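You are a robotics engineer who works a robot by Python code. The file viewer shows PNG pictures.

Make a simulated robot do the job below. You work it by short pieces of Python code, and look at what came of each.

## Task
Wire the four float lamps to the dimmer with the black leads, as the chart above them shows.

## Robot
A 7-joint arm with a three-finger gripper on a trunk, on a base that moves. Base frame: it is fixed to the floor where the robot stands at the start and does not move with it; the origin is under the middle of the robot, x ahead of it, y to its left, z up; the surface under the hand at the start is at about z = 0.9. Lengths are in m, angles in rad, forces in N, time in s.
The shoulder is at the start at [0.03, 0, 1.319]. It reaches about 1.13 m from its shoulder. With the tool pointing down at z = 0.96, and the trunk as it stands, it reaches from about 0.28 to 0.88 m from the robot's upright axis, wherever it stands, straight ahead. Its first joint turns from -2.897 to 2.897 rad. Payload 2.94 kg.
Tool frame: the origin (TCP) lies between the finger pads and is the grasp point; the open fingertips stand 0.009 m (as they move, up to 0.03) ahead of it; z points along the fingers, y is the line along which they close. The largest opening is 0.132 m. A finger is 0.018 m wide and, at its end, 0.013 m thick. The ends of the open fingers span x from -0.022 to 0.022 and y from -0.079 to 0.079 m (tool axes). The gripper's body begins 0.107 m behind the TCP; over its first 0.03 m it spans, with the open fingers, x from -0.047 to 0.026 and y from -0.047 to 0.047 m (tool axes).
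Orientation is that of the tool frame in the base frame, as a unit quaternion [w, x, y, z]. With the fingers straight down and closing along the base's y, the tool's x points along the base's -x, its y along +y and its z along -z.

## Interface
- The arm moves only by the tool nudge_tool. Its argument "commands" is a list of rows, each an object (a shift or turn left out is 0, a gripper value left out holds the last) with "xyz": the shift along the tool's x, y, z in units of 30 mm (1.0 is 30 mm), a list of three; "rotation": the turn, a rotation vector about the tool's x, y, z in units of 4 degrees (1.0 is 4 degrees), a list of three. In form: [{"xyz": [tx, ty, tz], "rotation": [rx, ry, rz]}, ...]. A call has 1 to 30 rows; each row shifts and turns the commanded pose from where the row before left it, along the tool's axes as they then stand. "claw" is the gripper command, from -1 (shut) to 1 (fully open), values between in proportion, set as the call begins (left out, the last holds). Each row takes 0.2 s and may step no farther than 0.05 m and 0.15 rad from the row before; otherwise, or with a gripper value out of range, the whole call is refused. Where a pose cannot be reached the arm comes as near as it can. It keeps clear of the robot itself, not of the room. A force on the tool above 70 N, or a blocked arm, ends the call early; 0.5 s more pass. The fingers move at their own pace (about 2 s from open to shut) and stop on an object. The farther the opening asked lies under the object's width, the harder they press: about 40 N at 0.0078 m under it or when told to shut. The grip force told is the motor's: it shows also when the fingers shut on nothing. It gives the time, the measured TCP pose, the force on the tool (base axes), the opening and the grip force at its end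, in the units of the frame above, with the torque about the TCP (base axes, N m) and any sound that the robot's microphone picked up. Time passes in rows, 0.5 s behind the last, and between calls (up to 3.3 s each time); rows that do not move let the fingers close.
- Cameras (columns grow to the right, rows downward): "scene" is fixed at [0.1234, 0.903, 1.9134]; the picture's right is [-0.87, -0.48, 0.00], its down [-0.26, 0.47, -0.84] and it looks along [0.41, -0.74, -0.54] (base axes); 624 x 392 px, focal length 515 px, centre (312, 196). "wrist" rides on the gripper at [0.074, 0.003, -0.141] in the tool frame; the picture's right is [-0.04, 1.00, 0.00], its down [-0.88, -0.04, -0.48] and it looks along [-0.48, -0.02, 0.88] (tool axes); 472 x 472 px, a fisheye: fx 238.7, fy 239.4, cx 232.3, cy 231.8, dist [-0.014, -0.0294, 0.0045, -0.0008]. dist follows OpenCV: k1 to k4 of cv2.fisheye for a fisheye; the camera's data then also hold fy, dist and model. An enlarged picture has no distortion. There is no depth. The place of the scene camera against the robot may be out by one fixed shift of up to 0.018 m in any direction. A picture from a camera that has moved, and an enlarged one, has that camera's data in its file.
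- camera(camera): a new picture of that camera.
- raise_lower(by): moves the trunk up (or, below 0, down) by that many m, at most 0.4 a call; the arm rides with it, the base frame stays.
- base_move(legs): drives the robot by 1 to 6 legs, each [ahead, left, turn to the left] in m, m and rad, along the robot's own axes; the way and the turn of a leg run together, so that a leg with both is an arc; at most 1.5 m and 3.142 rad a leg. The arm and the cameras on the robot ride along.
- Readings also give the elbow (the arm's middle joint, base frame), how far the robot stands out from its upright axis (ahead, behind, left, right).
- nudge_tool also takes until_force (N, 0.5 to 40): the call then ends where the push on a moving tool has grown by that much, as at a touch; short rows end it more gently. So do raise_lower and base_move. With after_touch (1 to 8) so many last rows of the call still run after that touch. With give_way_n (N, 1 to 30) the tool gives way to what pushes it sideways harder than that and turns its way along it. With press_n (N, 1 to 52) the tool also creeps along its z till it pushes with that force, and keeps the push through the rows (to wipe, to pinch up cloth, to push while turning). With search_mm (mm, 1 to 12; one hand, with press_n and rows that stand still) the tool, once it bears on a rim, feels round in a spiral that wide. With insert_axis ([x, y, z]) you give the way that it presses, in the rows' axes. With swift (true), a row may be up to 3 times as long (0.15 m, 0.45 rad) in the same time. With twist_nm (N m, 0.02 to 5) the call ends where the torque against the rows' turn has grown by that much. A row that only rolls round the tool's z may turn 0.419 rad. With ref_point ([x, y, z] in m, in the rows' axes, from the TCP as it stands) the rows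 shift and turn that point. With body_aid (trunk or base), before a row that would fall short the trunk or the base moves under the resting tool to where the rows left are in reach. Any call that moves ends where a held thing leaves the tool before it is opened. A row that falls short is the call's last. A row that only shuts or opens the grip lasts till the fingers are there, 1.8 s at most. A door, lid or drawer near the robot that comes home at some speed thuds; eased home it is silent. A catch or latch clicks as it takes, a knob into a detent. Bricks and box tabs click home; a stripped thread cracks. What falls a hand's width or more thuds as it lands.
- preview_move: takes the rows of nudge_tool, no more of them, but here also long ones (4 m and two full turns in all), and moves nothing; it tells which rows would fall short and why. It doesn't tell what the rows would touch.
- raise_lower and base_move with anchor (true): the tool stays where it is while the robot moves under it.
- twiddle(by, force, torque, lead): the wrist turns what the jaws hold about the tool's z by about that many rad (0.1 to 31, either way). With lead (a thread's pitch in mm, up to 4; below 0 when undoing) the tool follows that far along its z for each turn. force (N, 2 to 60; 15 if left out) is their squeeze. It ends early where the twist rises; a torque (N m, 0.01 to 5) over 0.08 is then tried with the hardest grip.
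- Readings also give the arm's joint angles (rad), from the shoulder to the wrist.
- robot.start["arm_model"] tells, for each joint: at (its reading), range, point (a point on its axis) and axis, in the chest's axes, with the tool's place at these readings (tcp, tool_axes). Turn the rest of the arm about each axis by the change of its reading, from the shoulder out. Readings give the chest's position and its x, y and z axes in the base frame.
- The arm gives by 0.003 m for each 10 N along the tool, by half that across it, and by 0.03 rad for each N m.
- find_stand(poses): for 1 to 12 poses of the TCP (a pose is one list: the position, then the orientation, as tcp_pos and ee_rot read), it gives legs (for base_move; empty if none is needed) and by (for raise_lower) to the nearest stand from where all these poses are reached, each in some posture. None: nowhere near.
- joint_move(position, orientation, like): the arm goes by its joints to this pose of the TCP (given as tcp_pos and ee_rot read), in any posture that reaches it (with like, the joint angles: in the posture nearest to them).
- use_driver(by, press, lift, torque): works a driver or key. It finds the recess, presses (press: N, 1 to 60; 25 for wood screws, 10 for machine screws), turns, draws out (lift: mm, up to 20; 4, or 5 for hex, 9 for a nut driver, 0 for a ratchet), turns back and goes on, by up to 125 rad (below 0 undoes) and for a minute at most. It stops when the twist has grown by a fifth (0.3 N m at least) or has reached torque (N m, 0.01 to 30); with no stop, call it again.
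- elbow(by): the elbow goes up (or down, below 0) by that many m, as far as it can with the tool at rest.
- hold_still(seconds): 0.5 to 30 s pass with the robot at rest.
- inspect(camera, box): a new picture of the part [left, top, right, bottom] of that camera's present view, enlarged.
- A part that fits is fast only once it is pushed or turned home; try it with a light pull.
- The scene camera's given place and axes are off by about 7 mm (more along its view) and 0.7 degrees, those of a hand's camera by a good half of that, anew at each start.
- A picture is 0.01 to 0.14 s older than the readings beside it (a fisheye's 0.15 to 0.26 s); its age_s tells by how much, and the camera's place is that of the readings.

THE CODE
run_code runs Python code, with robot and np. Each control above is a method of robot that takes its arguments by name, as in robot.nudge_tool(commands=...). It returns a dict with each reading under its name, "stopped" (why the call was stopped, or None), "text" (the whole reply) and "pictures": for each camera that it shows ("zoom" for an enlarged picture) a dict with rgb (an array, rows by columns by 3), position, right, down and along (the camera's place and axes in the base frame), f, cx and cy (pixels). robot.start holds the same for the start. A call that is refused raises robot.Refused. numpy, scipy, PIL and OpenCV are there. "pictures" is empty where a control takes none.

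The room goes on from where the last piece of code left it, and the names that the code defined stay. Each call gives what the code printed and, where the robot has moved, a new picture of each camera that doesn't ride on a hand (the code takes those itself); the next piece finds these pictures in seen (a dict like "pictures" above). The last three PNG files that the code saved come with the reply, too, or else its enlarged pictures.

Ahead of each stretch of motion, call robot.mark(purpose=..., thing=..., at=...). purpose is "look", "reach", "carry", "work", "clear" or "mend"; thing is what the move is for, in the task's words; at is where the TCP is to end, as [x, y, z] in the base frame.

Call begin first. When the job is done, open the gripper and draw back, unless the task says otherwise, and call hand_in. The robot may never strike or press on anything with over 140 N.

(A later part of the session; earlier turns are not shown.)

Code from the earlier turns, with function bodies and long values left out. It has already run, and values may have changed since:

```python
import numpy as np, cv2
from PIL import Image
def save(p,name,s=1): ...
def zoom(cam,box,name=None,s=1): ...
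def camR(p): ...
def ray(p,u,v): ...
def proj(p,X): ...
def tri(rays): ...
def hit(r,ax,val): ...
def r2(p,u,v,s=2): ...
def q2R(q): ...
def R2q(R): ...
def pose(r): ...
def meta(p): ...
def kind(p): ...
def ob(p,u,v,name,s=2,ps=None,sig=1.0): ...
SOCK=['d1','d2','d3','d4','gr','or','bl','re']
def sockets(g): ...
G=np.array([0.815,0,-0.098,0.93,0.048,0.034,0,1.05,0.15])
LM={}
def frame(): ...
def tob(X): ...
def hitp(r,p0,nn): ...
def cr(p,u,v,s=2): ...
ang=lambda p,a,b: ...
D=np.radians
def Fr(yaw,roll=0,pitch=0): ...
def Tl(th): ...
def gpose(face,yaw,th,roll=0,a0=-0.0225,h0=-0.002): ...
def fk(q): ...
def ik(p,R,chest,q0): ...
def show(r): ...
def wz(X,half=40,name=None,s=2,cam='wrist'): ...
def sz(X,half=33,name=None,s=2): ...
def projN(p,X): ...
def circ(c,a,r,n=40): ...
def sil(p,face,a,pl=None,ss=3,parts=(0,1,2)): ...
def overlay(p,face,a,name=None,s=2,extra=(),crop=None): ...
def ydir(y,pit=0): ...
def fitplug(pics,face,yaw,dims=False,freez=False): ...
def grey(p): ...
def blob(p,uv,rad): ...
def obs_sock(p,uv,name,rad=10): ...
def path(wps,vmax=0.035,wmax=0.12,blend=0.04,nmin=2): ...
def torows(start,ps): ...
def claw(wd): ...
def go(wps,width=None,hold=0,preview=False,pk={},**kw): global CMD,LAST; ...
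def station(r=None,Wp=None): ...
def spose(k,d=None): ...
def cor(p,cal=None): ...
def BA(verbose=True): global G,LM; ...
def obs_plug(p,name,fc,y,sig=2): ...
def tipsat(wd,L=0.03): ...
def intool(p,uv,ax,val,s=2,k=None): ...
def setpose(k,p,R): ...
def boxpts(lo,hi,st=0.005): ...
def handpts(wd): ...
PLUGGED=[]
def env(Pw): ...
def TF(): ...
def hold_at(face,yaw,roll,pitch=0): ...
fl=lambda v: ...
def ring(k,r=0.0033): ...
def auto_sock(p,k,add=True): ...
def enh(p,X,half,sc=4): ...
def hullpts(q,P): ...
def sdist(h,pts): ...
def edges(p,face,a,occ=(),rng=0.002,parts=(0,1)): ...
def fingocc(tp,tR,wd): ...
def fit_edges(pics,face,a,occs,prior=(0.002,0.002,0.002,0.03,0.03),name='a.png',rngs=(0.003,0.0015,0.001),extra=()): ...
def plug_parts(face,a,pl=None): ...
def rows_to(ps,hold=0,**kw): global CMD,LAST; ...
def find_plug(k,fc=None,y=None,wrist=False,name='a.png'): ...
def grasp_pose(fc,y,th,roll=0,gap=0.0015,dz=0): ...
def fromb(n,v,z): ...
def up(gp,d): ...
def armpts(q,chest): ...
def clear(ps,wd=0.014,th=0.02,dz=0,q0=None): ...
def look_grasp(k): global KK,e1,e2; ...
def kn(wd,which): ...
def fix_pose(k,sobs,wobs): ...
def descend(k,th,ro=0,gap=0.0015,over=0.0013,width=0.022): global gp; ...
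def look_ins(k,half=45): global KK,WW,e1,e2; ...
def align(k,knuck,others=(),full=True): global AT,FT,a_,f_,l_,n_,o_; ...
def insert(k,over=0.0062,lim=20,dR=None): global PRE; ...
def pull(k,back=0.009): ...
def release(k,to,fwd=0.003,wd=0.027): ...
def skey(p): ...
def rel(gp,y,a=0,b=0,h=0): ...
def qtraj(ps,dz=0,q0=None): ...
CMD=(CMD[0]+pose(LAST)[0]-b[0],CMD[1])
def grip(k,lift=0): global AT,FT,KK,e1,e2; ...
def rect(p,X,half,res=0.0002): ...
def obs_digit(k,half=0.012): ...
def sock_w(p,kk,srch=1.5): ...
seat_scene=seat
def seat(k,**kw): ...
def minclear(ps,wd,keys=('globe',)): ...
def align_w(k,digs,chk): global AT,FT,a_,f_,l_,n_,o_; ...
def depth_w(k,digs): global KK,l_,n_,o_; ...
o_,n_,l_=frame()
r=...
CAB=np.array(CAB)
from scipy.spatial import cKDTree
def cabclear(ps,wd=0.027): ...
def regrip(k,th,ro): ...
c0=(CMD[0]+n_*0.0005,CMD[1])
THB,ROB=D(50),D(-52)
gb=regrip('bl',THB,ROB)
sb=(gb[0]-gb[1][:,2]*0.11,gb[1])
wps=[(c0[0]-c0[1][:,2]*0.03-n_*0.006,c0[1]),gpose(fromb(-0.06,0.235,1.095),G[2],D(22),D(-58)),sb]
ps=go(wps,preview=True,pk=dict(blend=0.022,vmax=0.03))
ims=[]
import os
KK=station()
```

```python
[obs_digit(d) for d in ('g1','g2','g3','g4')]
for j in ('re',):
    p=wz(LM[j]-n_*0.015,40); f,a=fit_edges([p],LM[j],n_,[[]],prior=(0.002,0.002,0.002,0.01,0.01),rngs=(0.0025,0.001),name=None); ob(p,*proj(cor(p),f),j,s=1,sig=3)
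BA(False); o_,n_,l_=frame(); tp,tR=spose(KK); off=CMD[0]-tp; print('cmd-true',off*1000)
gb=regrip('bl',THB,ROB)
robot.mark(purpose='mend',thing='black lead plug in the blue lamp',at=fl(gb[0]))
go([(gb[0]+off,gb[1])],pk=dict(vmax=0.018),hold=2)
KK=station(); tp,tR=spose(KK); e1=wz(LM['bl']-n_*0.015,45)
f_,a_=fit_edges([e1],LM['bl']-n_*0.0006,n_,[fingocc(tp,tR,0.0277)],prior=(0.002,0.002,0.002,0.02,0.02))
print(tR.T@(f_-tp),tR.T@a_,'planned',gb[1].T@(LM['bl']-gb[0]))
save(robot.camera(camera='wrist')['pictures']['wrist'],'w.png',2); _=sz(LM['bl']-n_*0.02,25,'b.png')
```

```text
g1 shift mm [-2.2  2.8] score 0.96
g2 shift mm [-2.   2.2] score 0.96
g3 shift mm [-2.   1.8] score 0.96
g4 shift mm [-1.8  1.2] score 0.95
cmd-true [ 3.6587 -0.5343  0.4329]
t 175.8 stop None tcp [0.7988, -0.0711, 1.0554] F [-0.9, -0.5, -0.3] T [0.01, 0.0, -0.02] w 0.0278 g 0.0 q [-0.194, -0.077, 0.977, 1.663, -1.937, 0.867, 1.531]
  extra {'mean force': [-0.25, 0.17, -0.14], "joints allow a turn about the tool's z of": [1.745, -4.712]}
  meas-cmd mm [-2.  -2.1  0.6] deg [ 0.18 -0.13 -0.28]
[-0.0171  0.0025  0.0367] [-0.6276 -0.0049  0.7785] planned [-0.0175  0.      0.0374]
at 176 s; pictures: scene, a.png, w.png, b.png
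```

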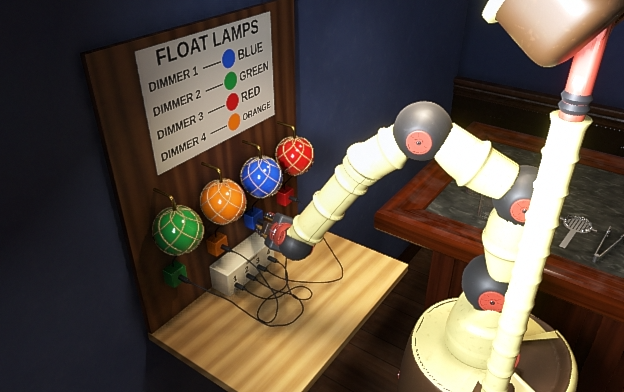

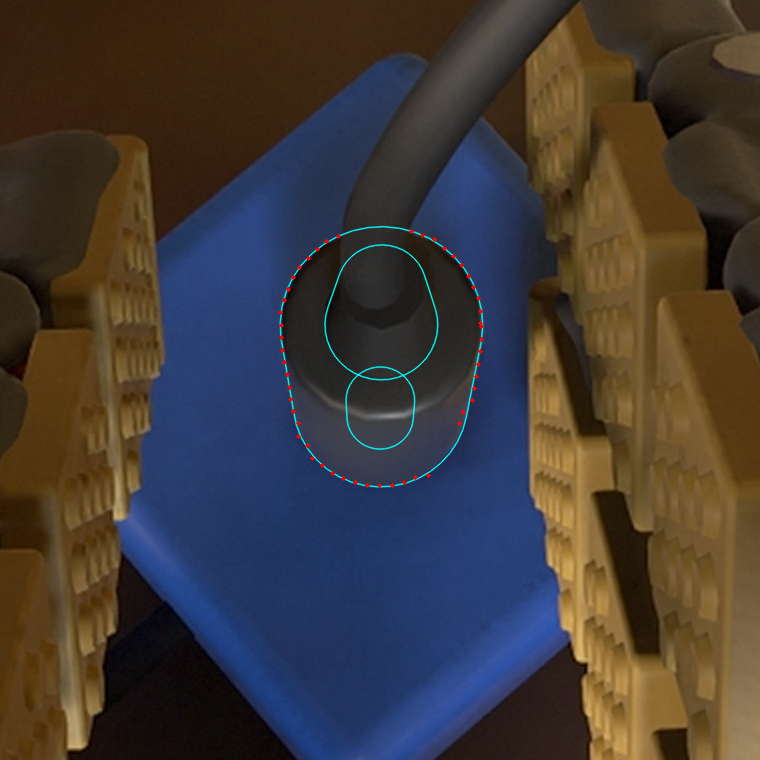

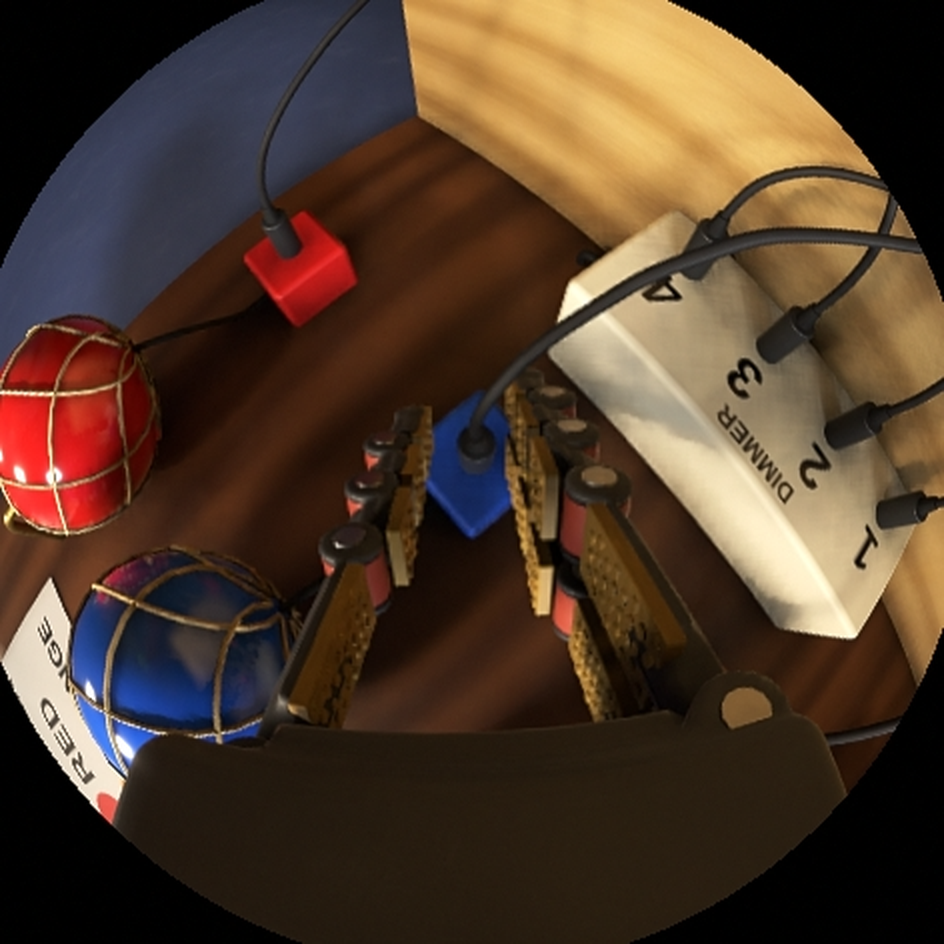

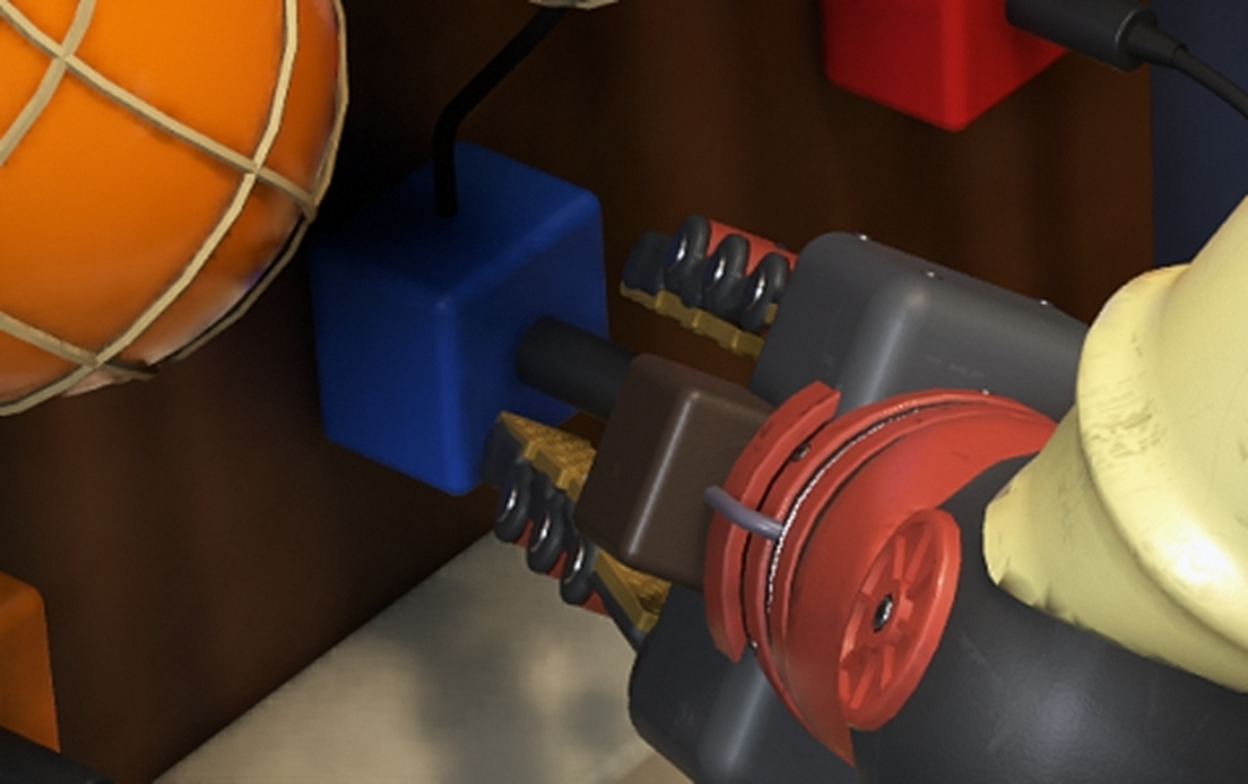

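```python
go([(CMD[0]+CMD[1][:,1]*0.0024,CMD[1])],width=0.02)
r=go([],width=0.0,hold=3)
robot.mark(purpose='work',thing='black lead plug into blue lamp',at=fl(CMD[0]+n_*0.0007))
c0=CMD
r=rows_to([(c0[0]+n_*d,c0[1]) for d in (0.001,0.002,0.003,0.004,0.005)],hold=3,until_force=16)
p=sz(LM['bl']-n_*0.008,20); _=overlay(p,LM['bl'],n_,'a.png',s=4,crop=400)
```

```text
t 176.8 stop None tcp [0.7988, -0.0689, 1.0521] F [-0.7, 0.2, -0.3] T [0.03, -0.02, 0.01] w 0.0203 g 0.1 q [-0.197, -0.072, 0.981, 1.662, -1.936, 0.871, 1.532]
  extra {"joints allow a turn about the tool's z of": [1.745, -4.712]}
  meas-cmd mm [-2.2 -1.4 -0.8] deg [ 0.02 -0.   -0.27]
t 178.2 stop None tcp [0.7983, -0.0688, 1.0525] F [0.4, 0.3, -0.2] T [0.0, -0.01, 0.02] w 0.0137 g 40.4 q [-0.197, -0.073, 0.979, 1.663, -1.934, 0.873, 1.531]
  extra {'mean force': [-0.21, 0.02, 0.02], "joints allow a turn about the tool's z of": [1.745, -4.712]}
  meas-cmd mm [-2.7 -1.3 -0.4] deg [-0.06  0.   -0.16]
t 180.0 stop None tcp [0.7992, -0.0689, 1.0524] F [-12.7, 1.4, 4.0] T [-0.02, -0.13, -0.09] w 0.0135 g 40.0 q [-0.195, -0.061, 0.977, 1.651, -1.93, 0.873, 1.527]
  extra {'mean force': [-11.23, 1.28, 3.67], "joints allow a turn about the tool's z of": [1.745, -4.712]}
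  moved (n,l,z) mm [ 0.9 -0.  -0.1] meas-cmd (n,l,z) [-6.6 -1.6 -0.5]
at 180 s; pictures: scene, a.png
```

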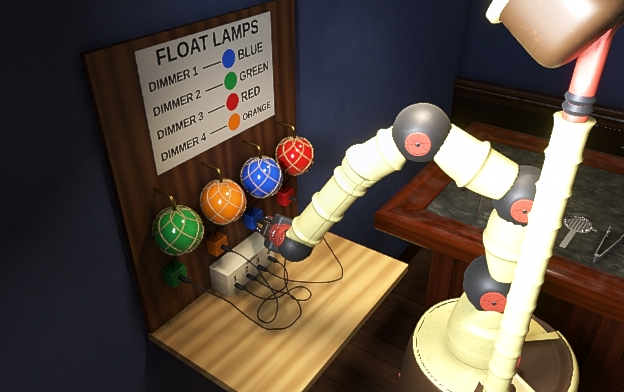

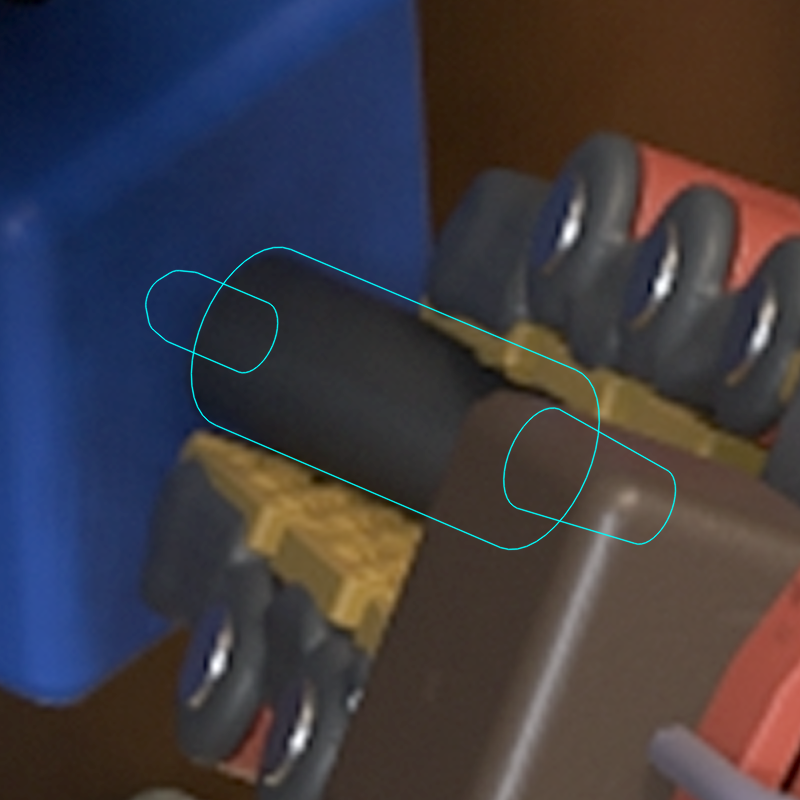

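```python
c0=(CMD[0]-n_*0.003,CMD[1])
w1_=[(c0[0]-c0[1][:,2]*0.09,c0[1])]
fin=gpose(fromb(-0.2,-0.10,1.17),G[2],D(10),D(-5))
ps=path([c0]+w1_,vmax=0.022); ps2=path(w1_+[fin],vmax=0.025,wmax=0.1)
print(minclear(ps,0.028),minclear(ps2[:3],0.06),minclear(ps2[3:],0.132),cabclear(ps,0.028).min(),cabclear(ps2,0.132).round(3)); print(qtraj(ps+ps2)[::3].round(2))
assert minclear(ps2[3:],0.132)>0.025 and cabclear(ps2[2:],0.132).min()>0.025
release('bl',fin[0],fwd=-0.003)
go(w1_,pk=dict(vmax=0.022))
go([fin],pk=dict(vmax=0.025,wmax=0.1),width=0.132,hold=2)
ims=[]
for k in SOCK:
    seat_scene(k,name='t.png',hand=False); ims.append(cv2.resize(np.array(Image.open('t.png')),(380,380),interpolation=cv2.INTER_AREA))
os.remove('t.png')
save(np.vstack([np.hstack(ims[:4]),np.hstack(ims[4:])]),'a.png')
_=zoom('scene',[150,180,370,340],'b.png',2)
save(robot.camera(camera='wrist')['pictures']['wrist'],'w.png',2)
```

```text
0.04495593282326151 0.04301720734073496 0.05277177207041613 0.056177266132954776 [0.025 0.035 0.049 0.066 0.084 0.1   0.118 0.136 0.155 0.174 0.193 0.205 0.209]
[[-0.2  -0.05  0.97  1.64 -1.93  0.87  1.52]
 [-0.28 -0.13  0.96  1.73 -1.84  0.91  1.49]
 [-0.35 -0.18  0.94  1.8  -1.77  0.94  1.47]
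 [-0.31 -0.26  0.81  1.89 -1.53  0.8   1.29]
 [-0.21 -0.29  0.57  2.   -1.03  0.68  0.86]
 [-0.05 -0.31  0.4   2.03 -0.48  0.75  0.36]
 [ 0.11 -0.31  0.33  2.   -0.13  0.94  0.04]]
t 181.0 stop None tcp [0.8009, -0.0704, 1.0519] F [-0.9, -1.1, 0.8] T [0.03, 0.0, 0.03] w 0.0274 g 0.0 q [-0.194, -0.068, 0.981, 1.656, -1.943, 0.869, 1.531]
  extra {'mean force': [-2.78, 0.07, 1.15], "joints allow a turn about the tool's z of": [1.745, -4.712]}
  moved (n,l,z) mm [ 1.9 -1.3 -0.5] meas-cmd (n,l,z) [-1.8 -2.9 -1. ]
t 182.7 stop None tcp [0.7368, -0.0168, 1.0877] F [0.0, 0.1, -0.4] T [-0.01, -0.04, 0.03] w 0.0274 g 0.0 q [-0.354, -0.213, 0.946, 1.815, -1.773, 0.948, 1.475]
  extra {"joints allow a turn about the tool's z of": [1.92, -4.712]}
  meas-cmd mm [-2.5 -1.8 -0.8] deg [-0.09 -0.04 -0.02]
t 185.8 stop None tcp [0.5722, -0.0776, 1.1965] F [0.0, -0.6, -0.4] T [0.01, -0.02, 0.0] w 0.1318 g 0.0 q [0.14, -0.319, 0.29, 2.032, -0.098, 0.958, 0.01]
  extra {'mean force': [-0.19, 0.33, 0.06], "joints allow a turn about the tool's z of": [2.967, -2.967]}
  meas-cmd mm [-1.4 -2.1 -0.6] deg [-0.12 -0.38  0.  ]
d1 face-sock mm [0.09 0.04 0.03] tilt [-0.1  0.3]
d2 face-sock mm [ 0.11  0.06 -0.02] tilt [-0.5  0.5]
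d3 face-sock mm [ 0.02  0.12 -0.07] tilt [-0.2  0.3]
d4 face-sock mm [ 0.07 -0.01 -0.06] tilt [-0.1 -0.3]
gr face-sock mm [ 0.27 -0.1  -0.03] tilt [-0.9  0.1]
or face-sock mm [-0.1   0.04  0.13] tilt [0.5 0.2]
bl face-sock mm [ 0.15  0.05 -0.22] tilt [-1.7  1.1]
re face-sock mm [ 0.04  0.06 -0.1 ] tilt [-0.6  0.5]
at 186 s; pictures: scene, a.png, b.png, w.png
```

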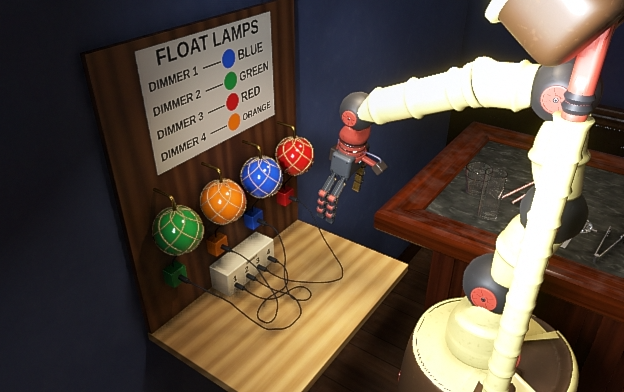

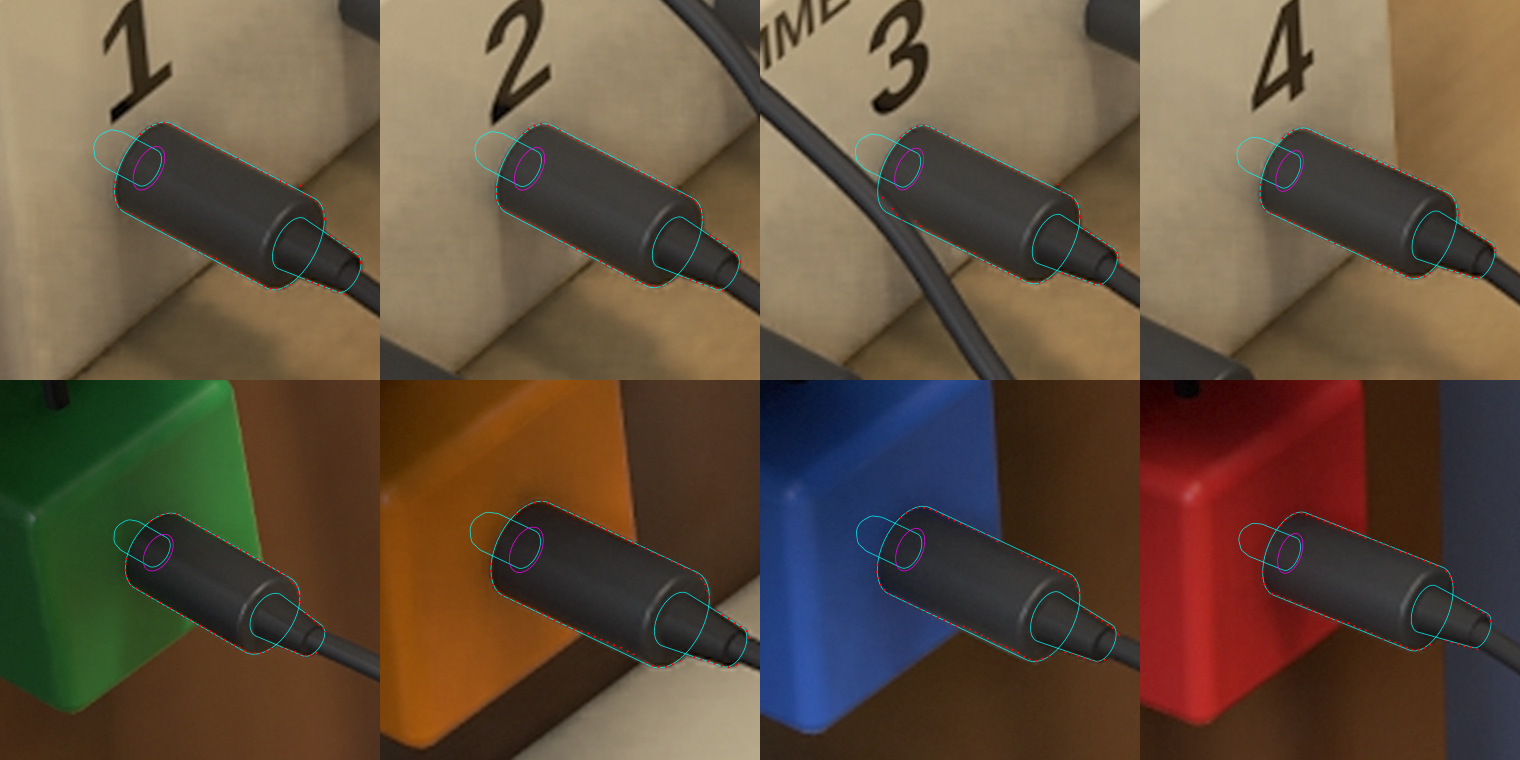

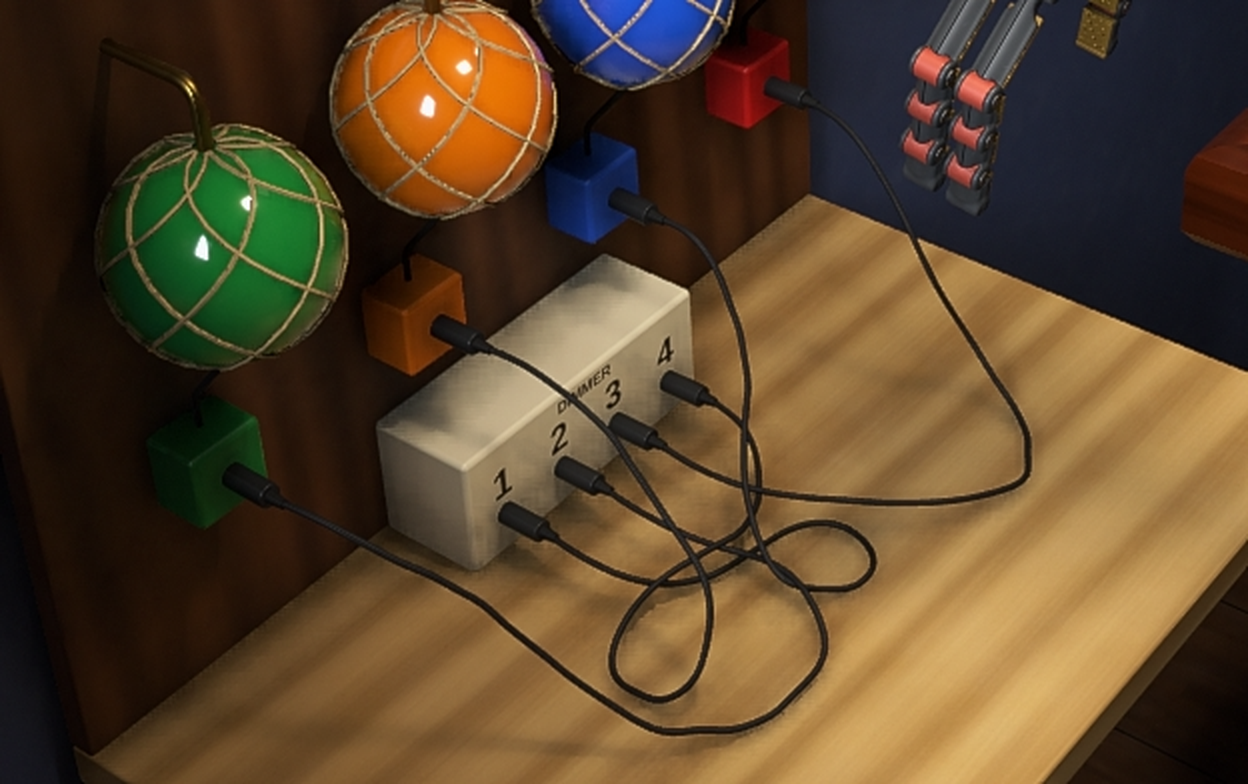

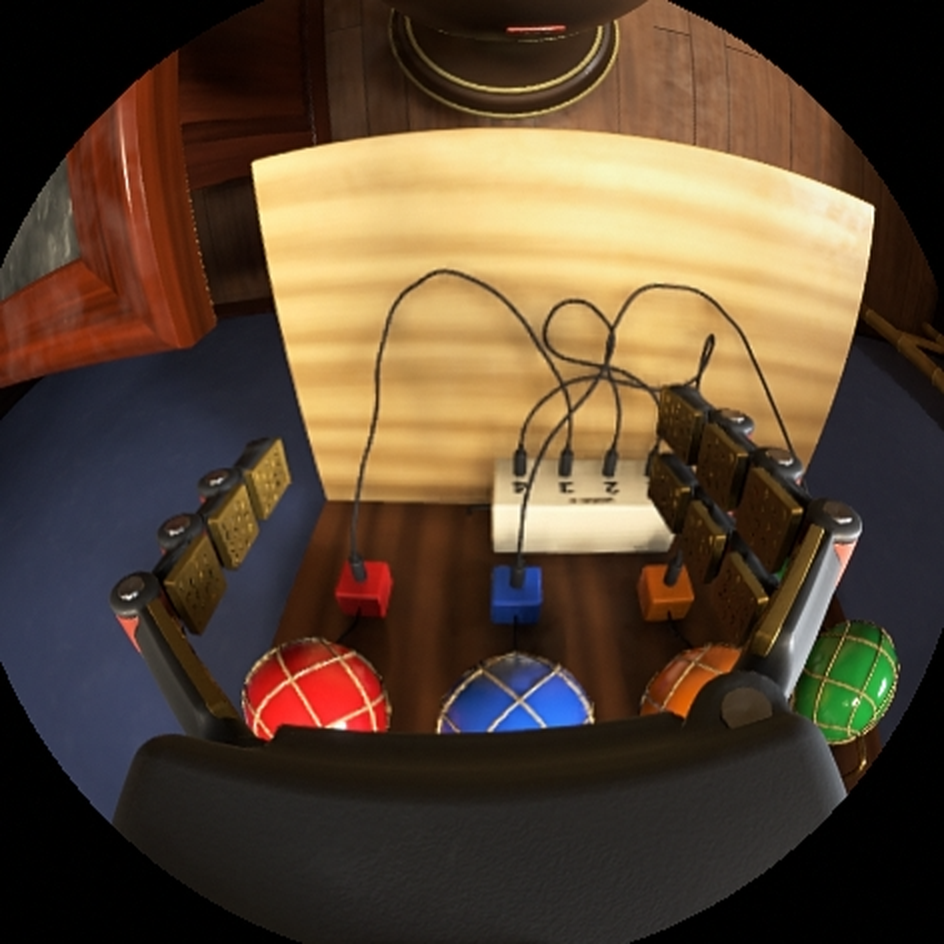

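```python
_=zoom('scene',[232,255,330,335],'a.png',2)
_=zoom('wrist',[250,135,360,245],'b.png',2)
```

```text
at 186 s; pictures: a.png, b.png
```

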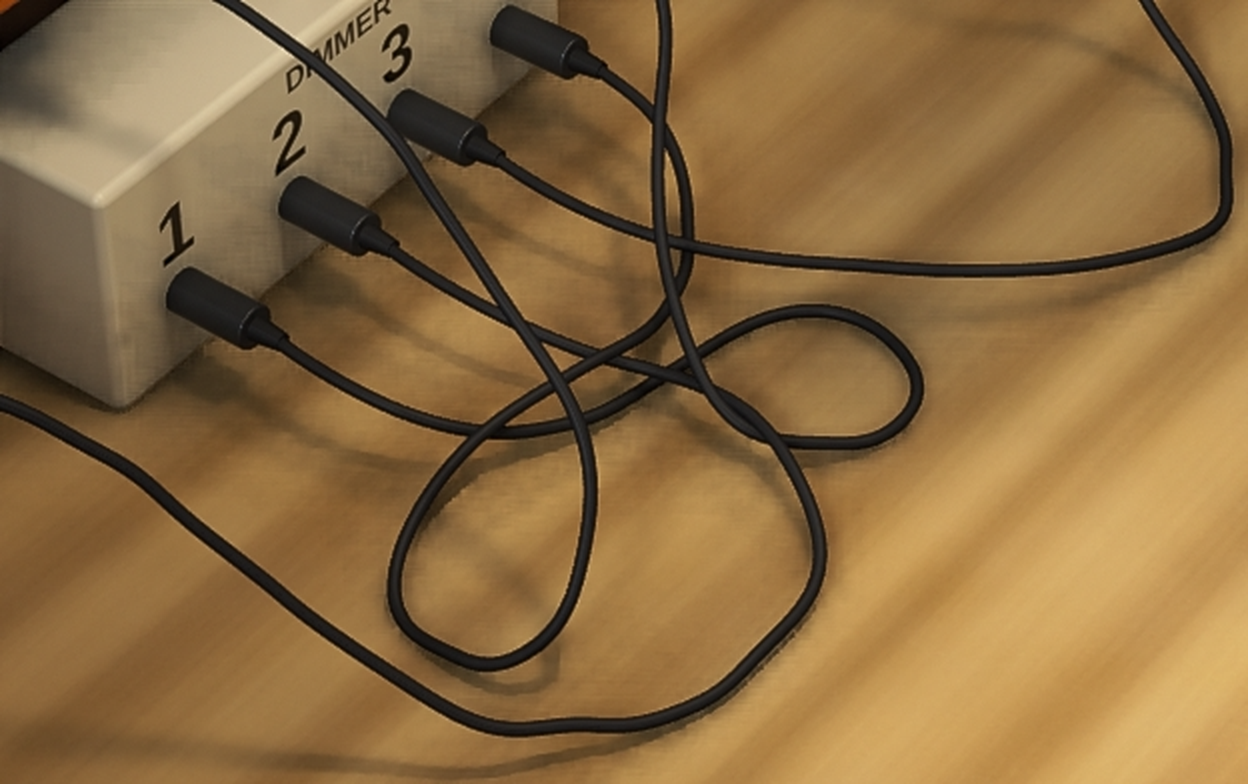

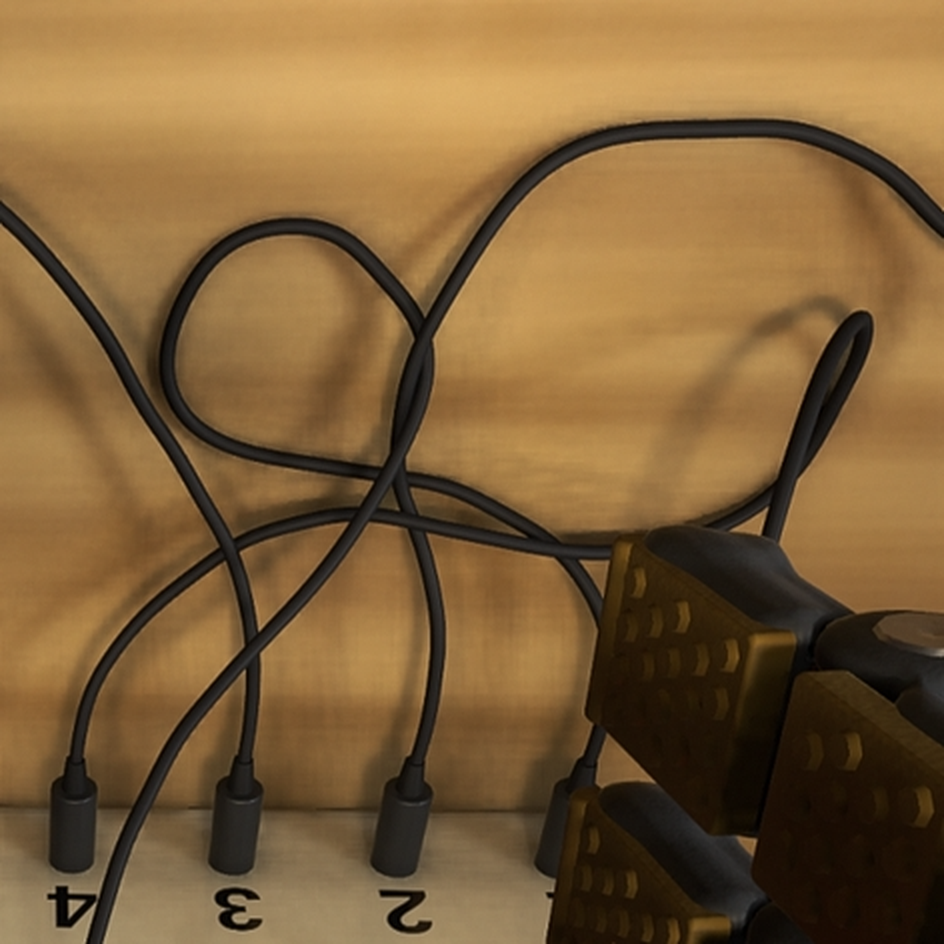

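Request:
hand_in()

```text
Handed in.
```

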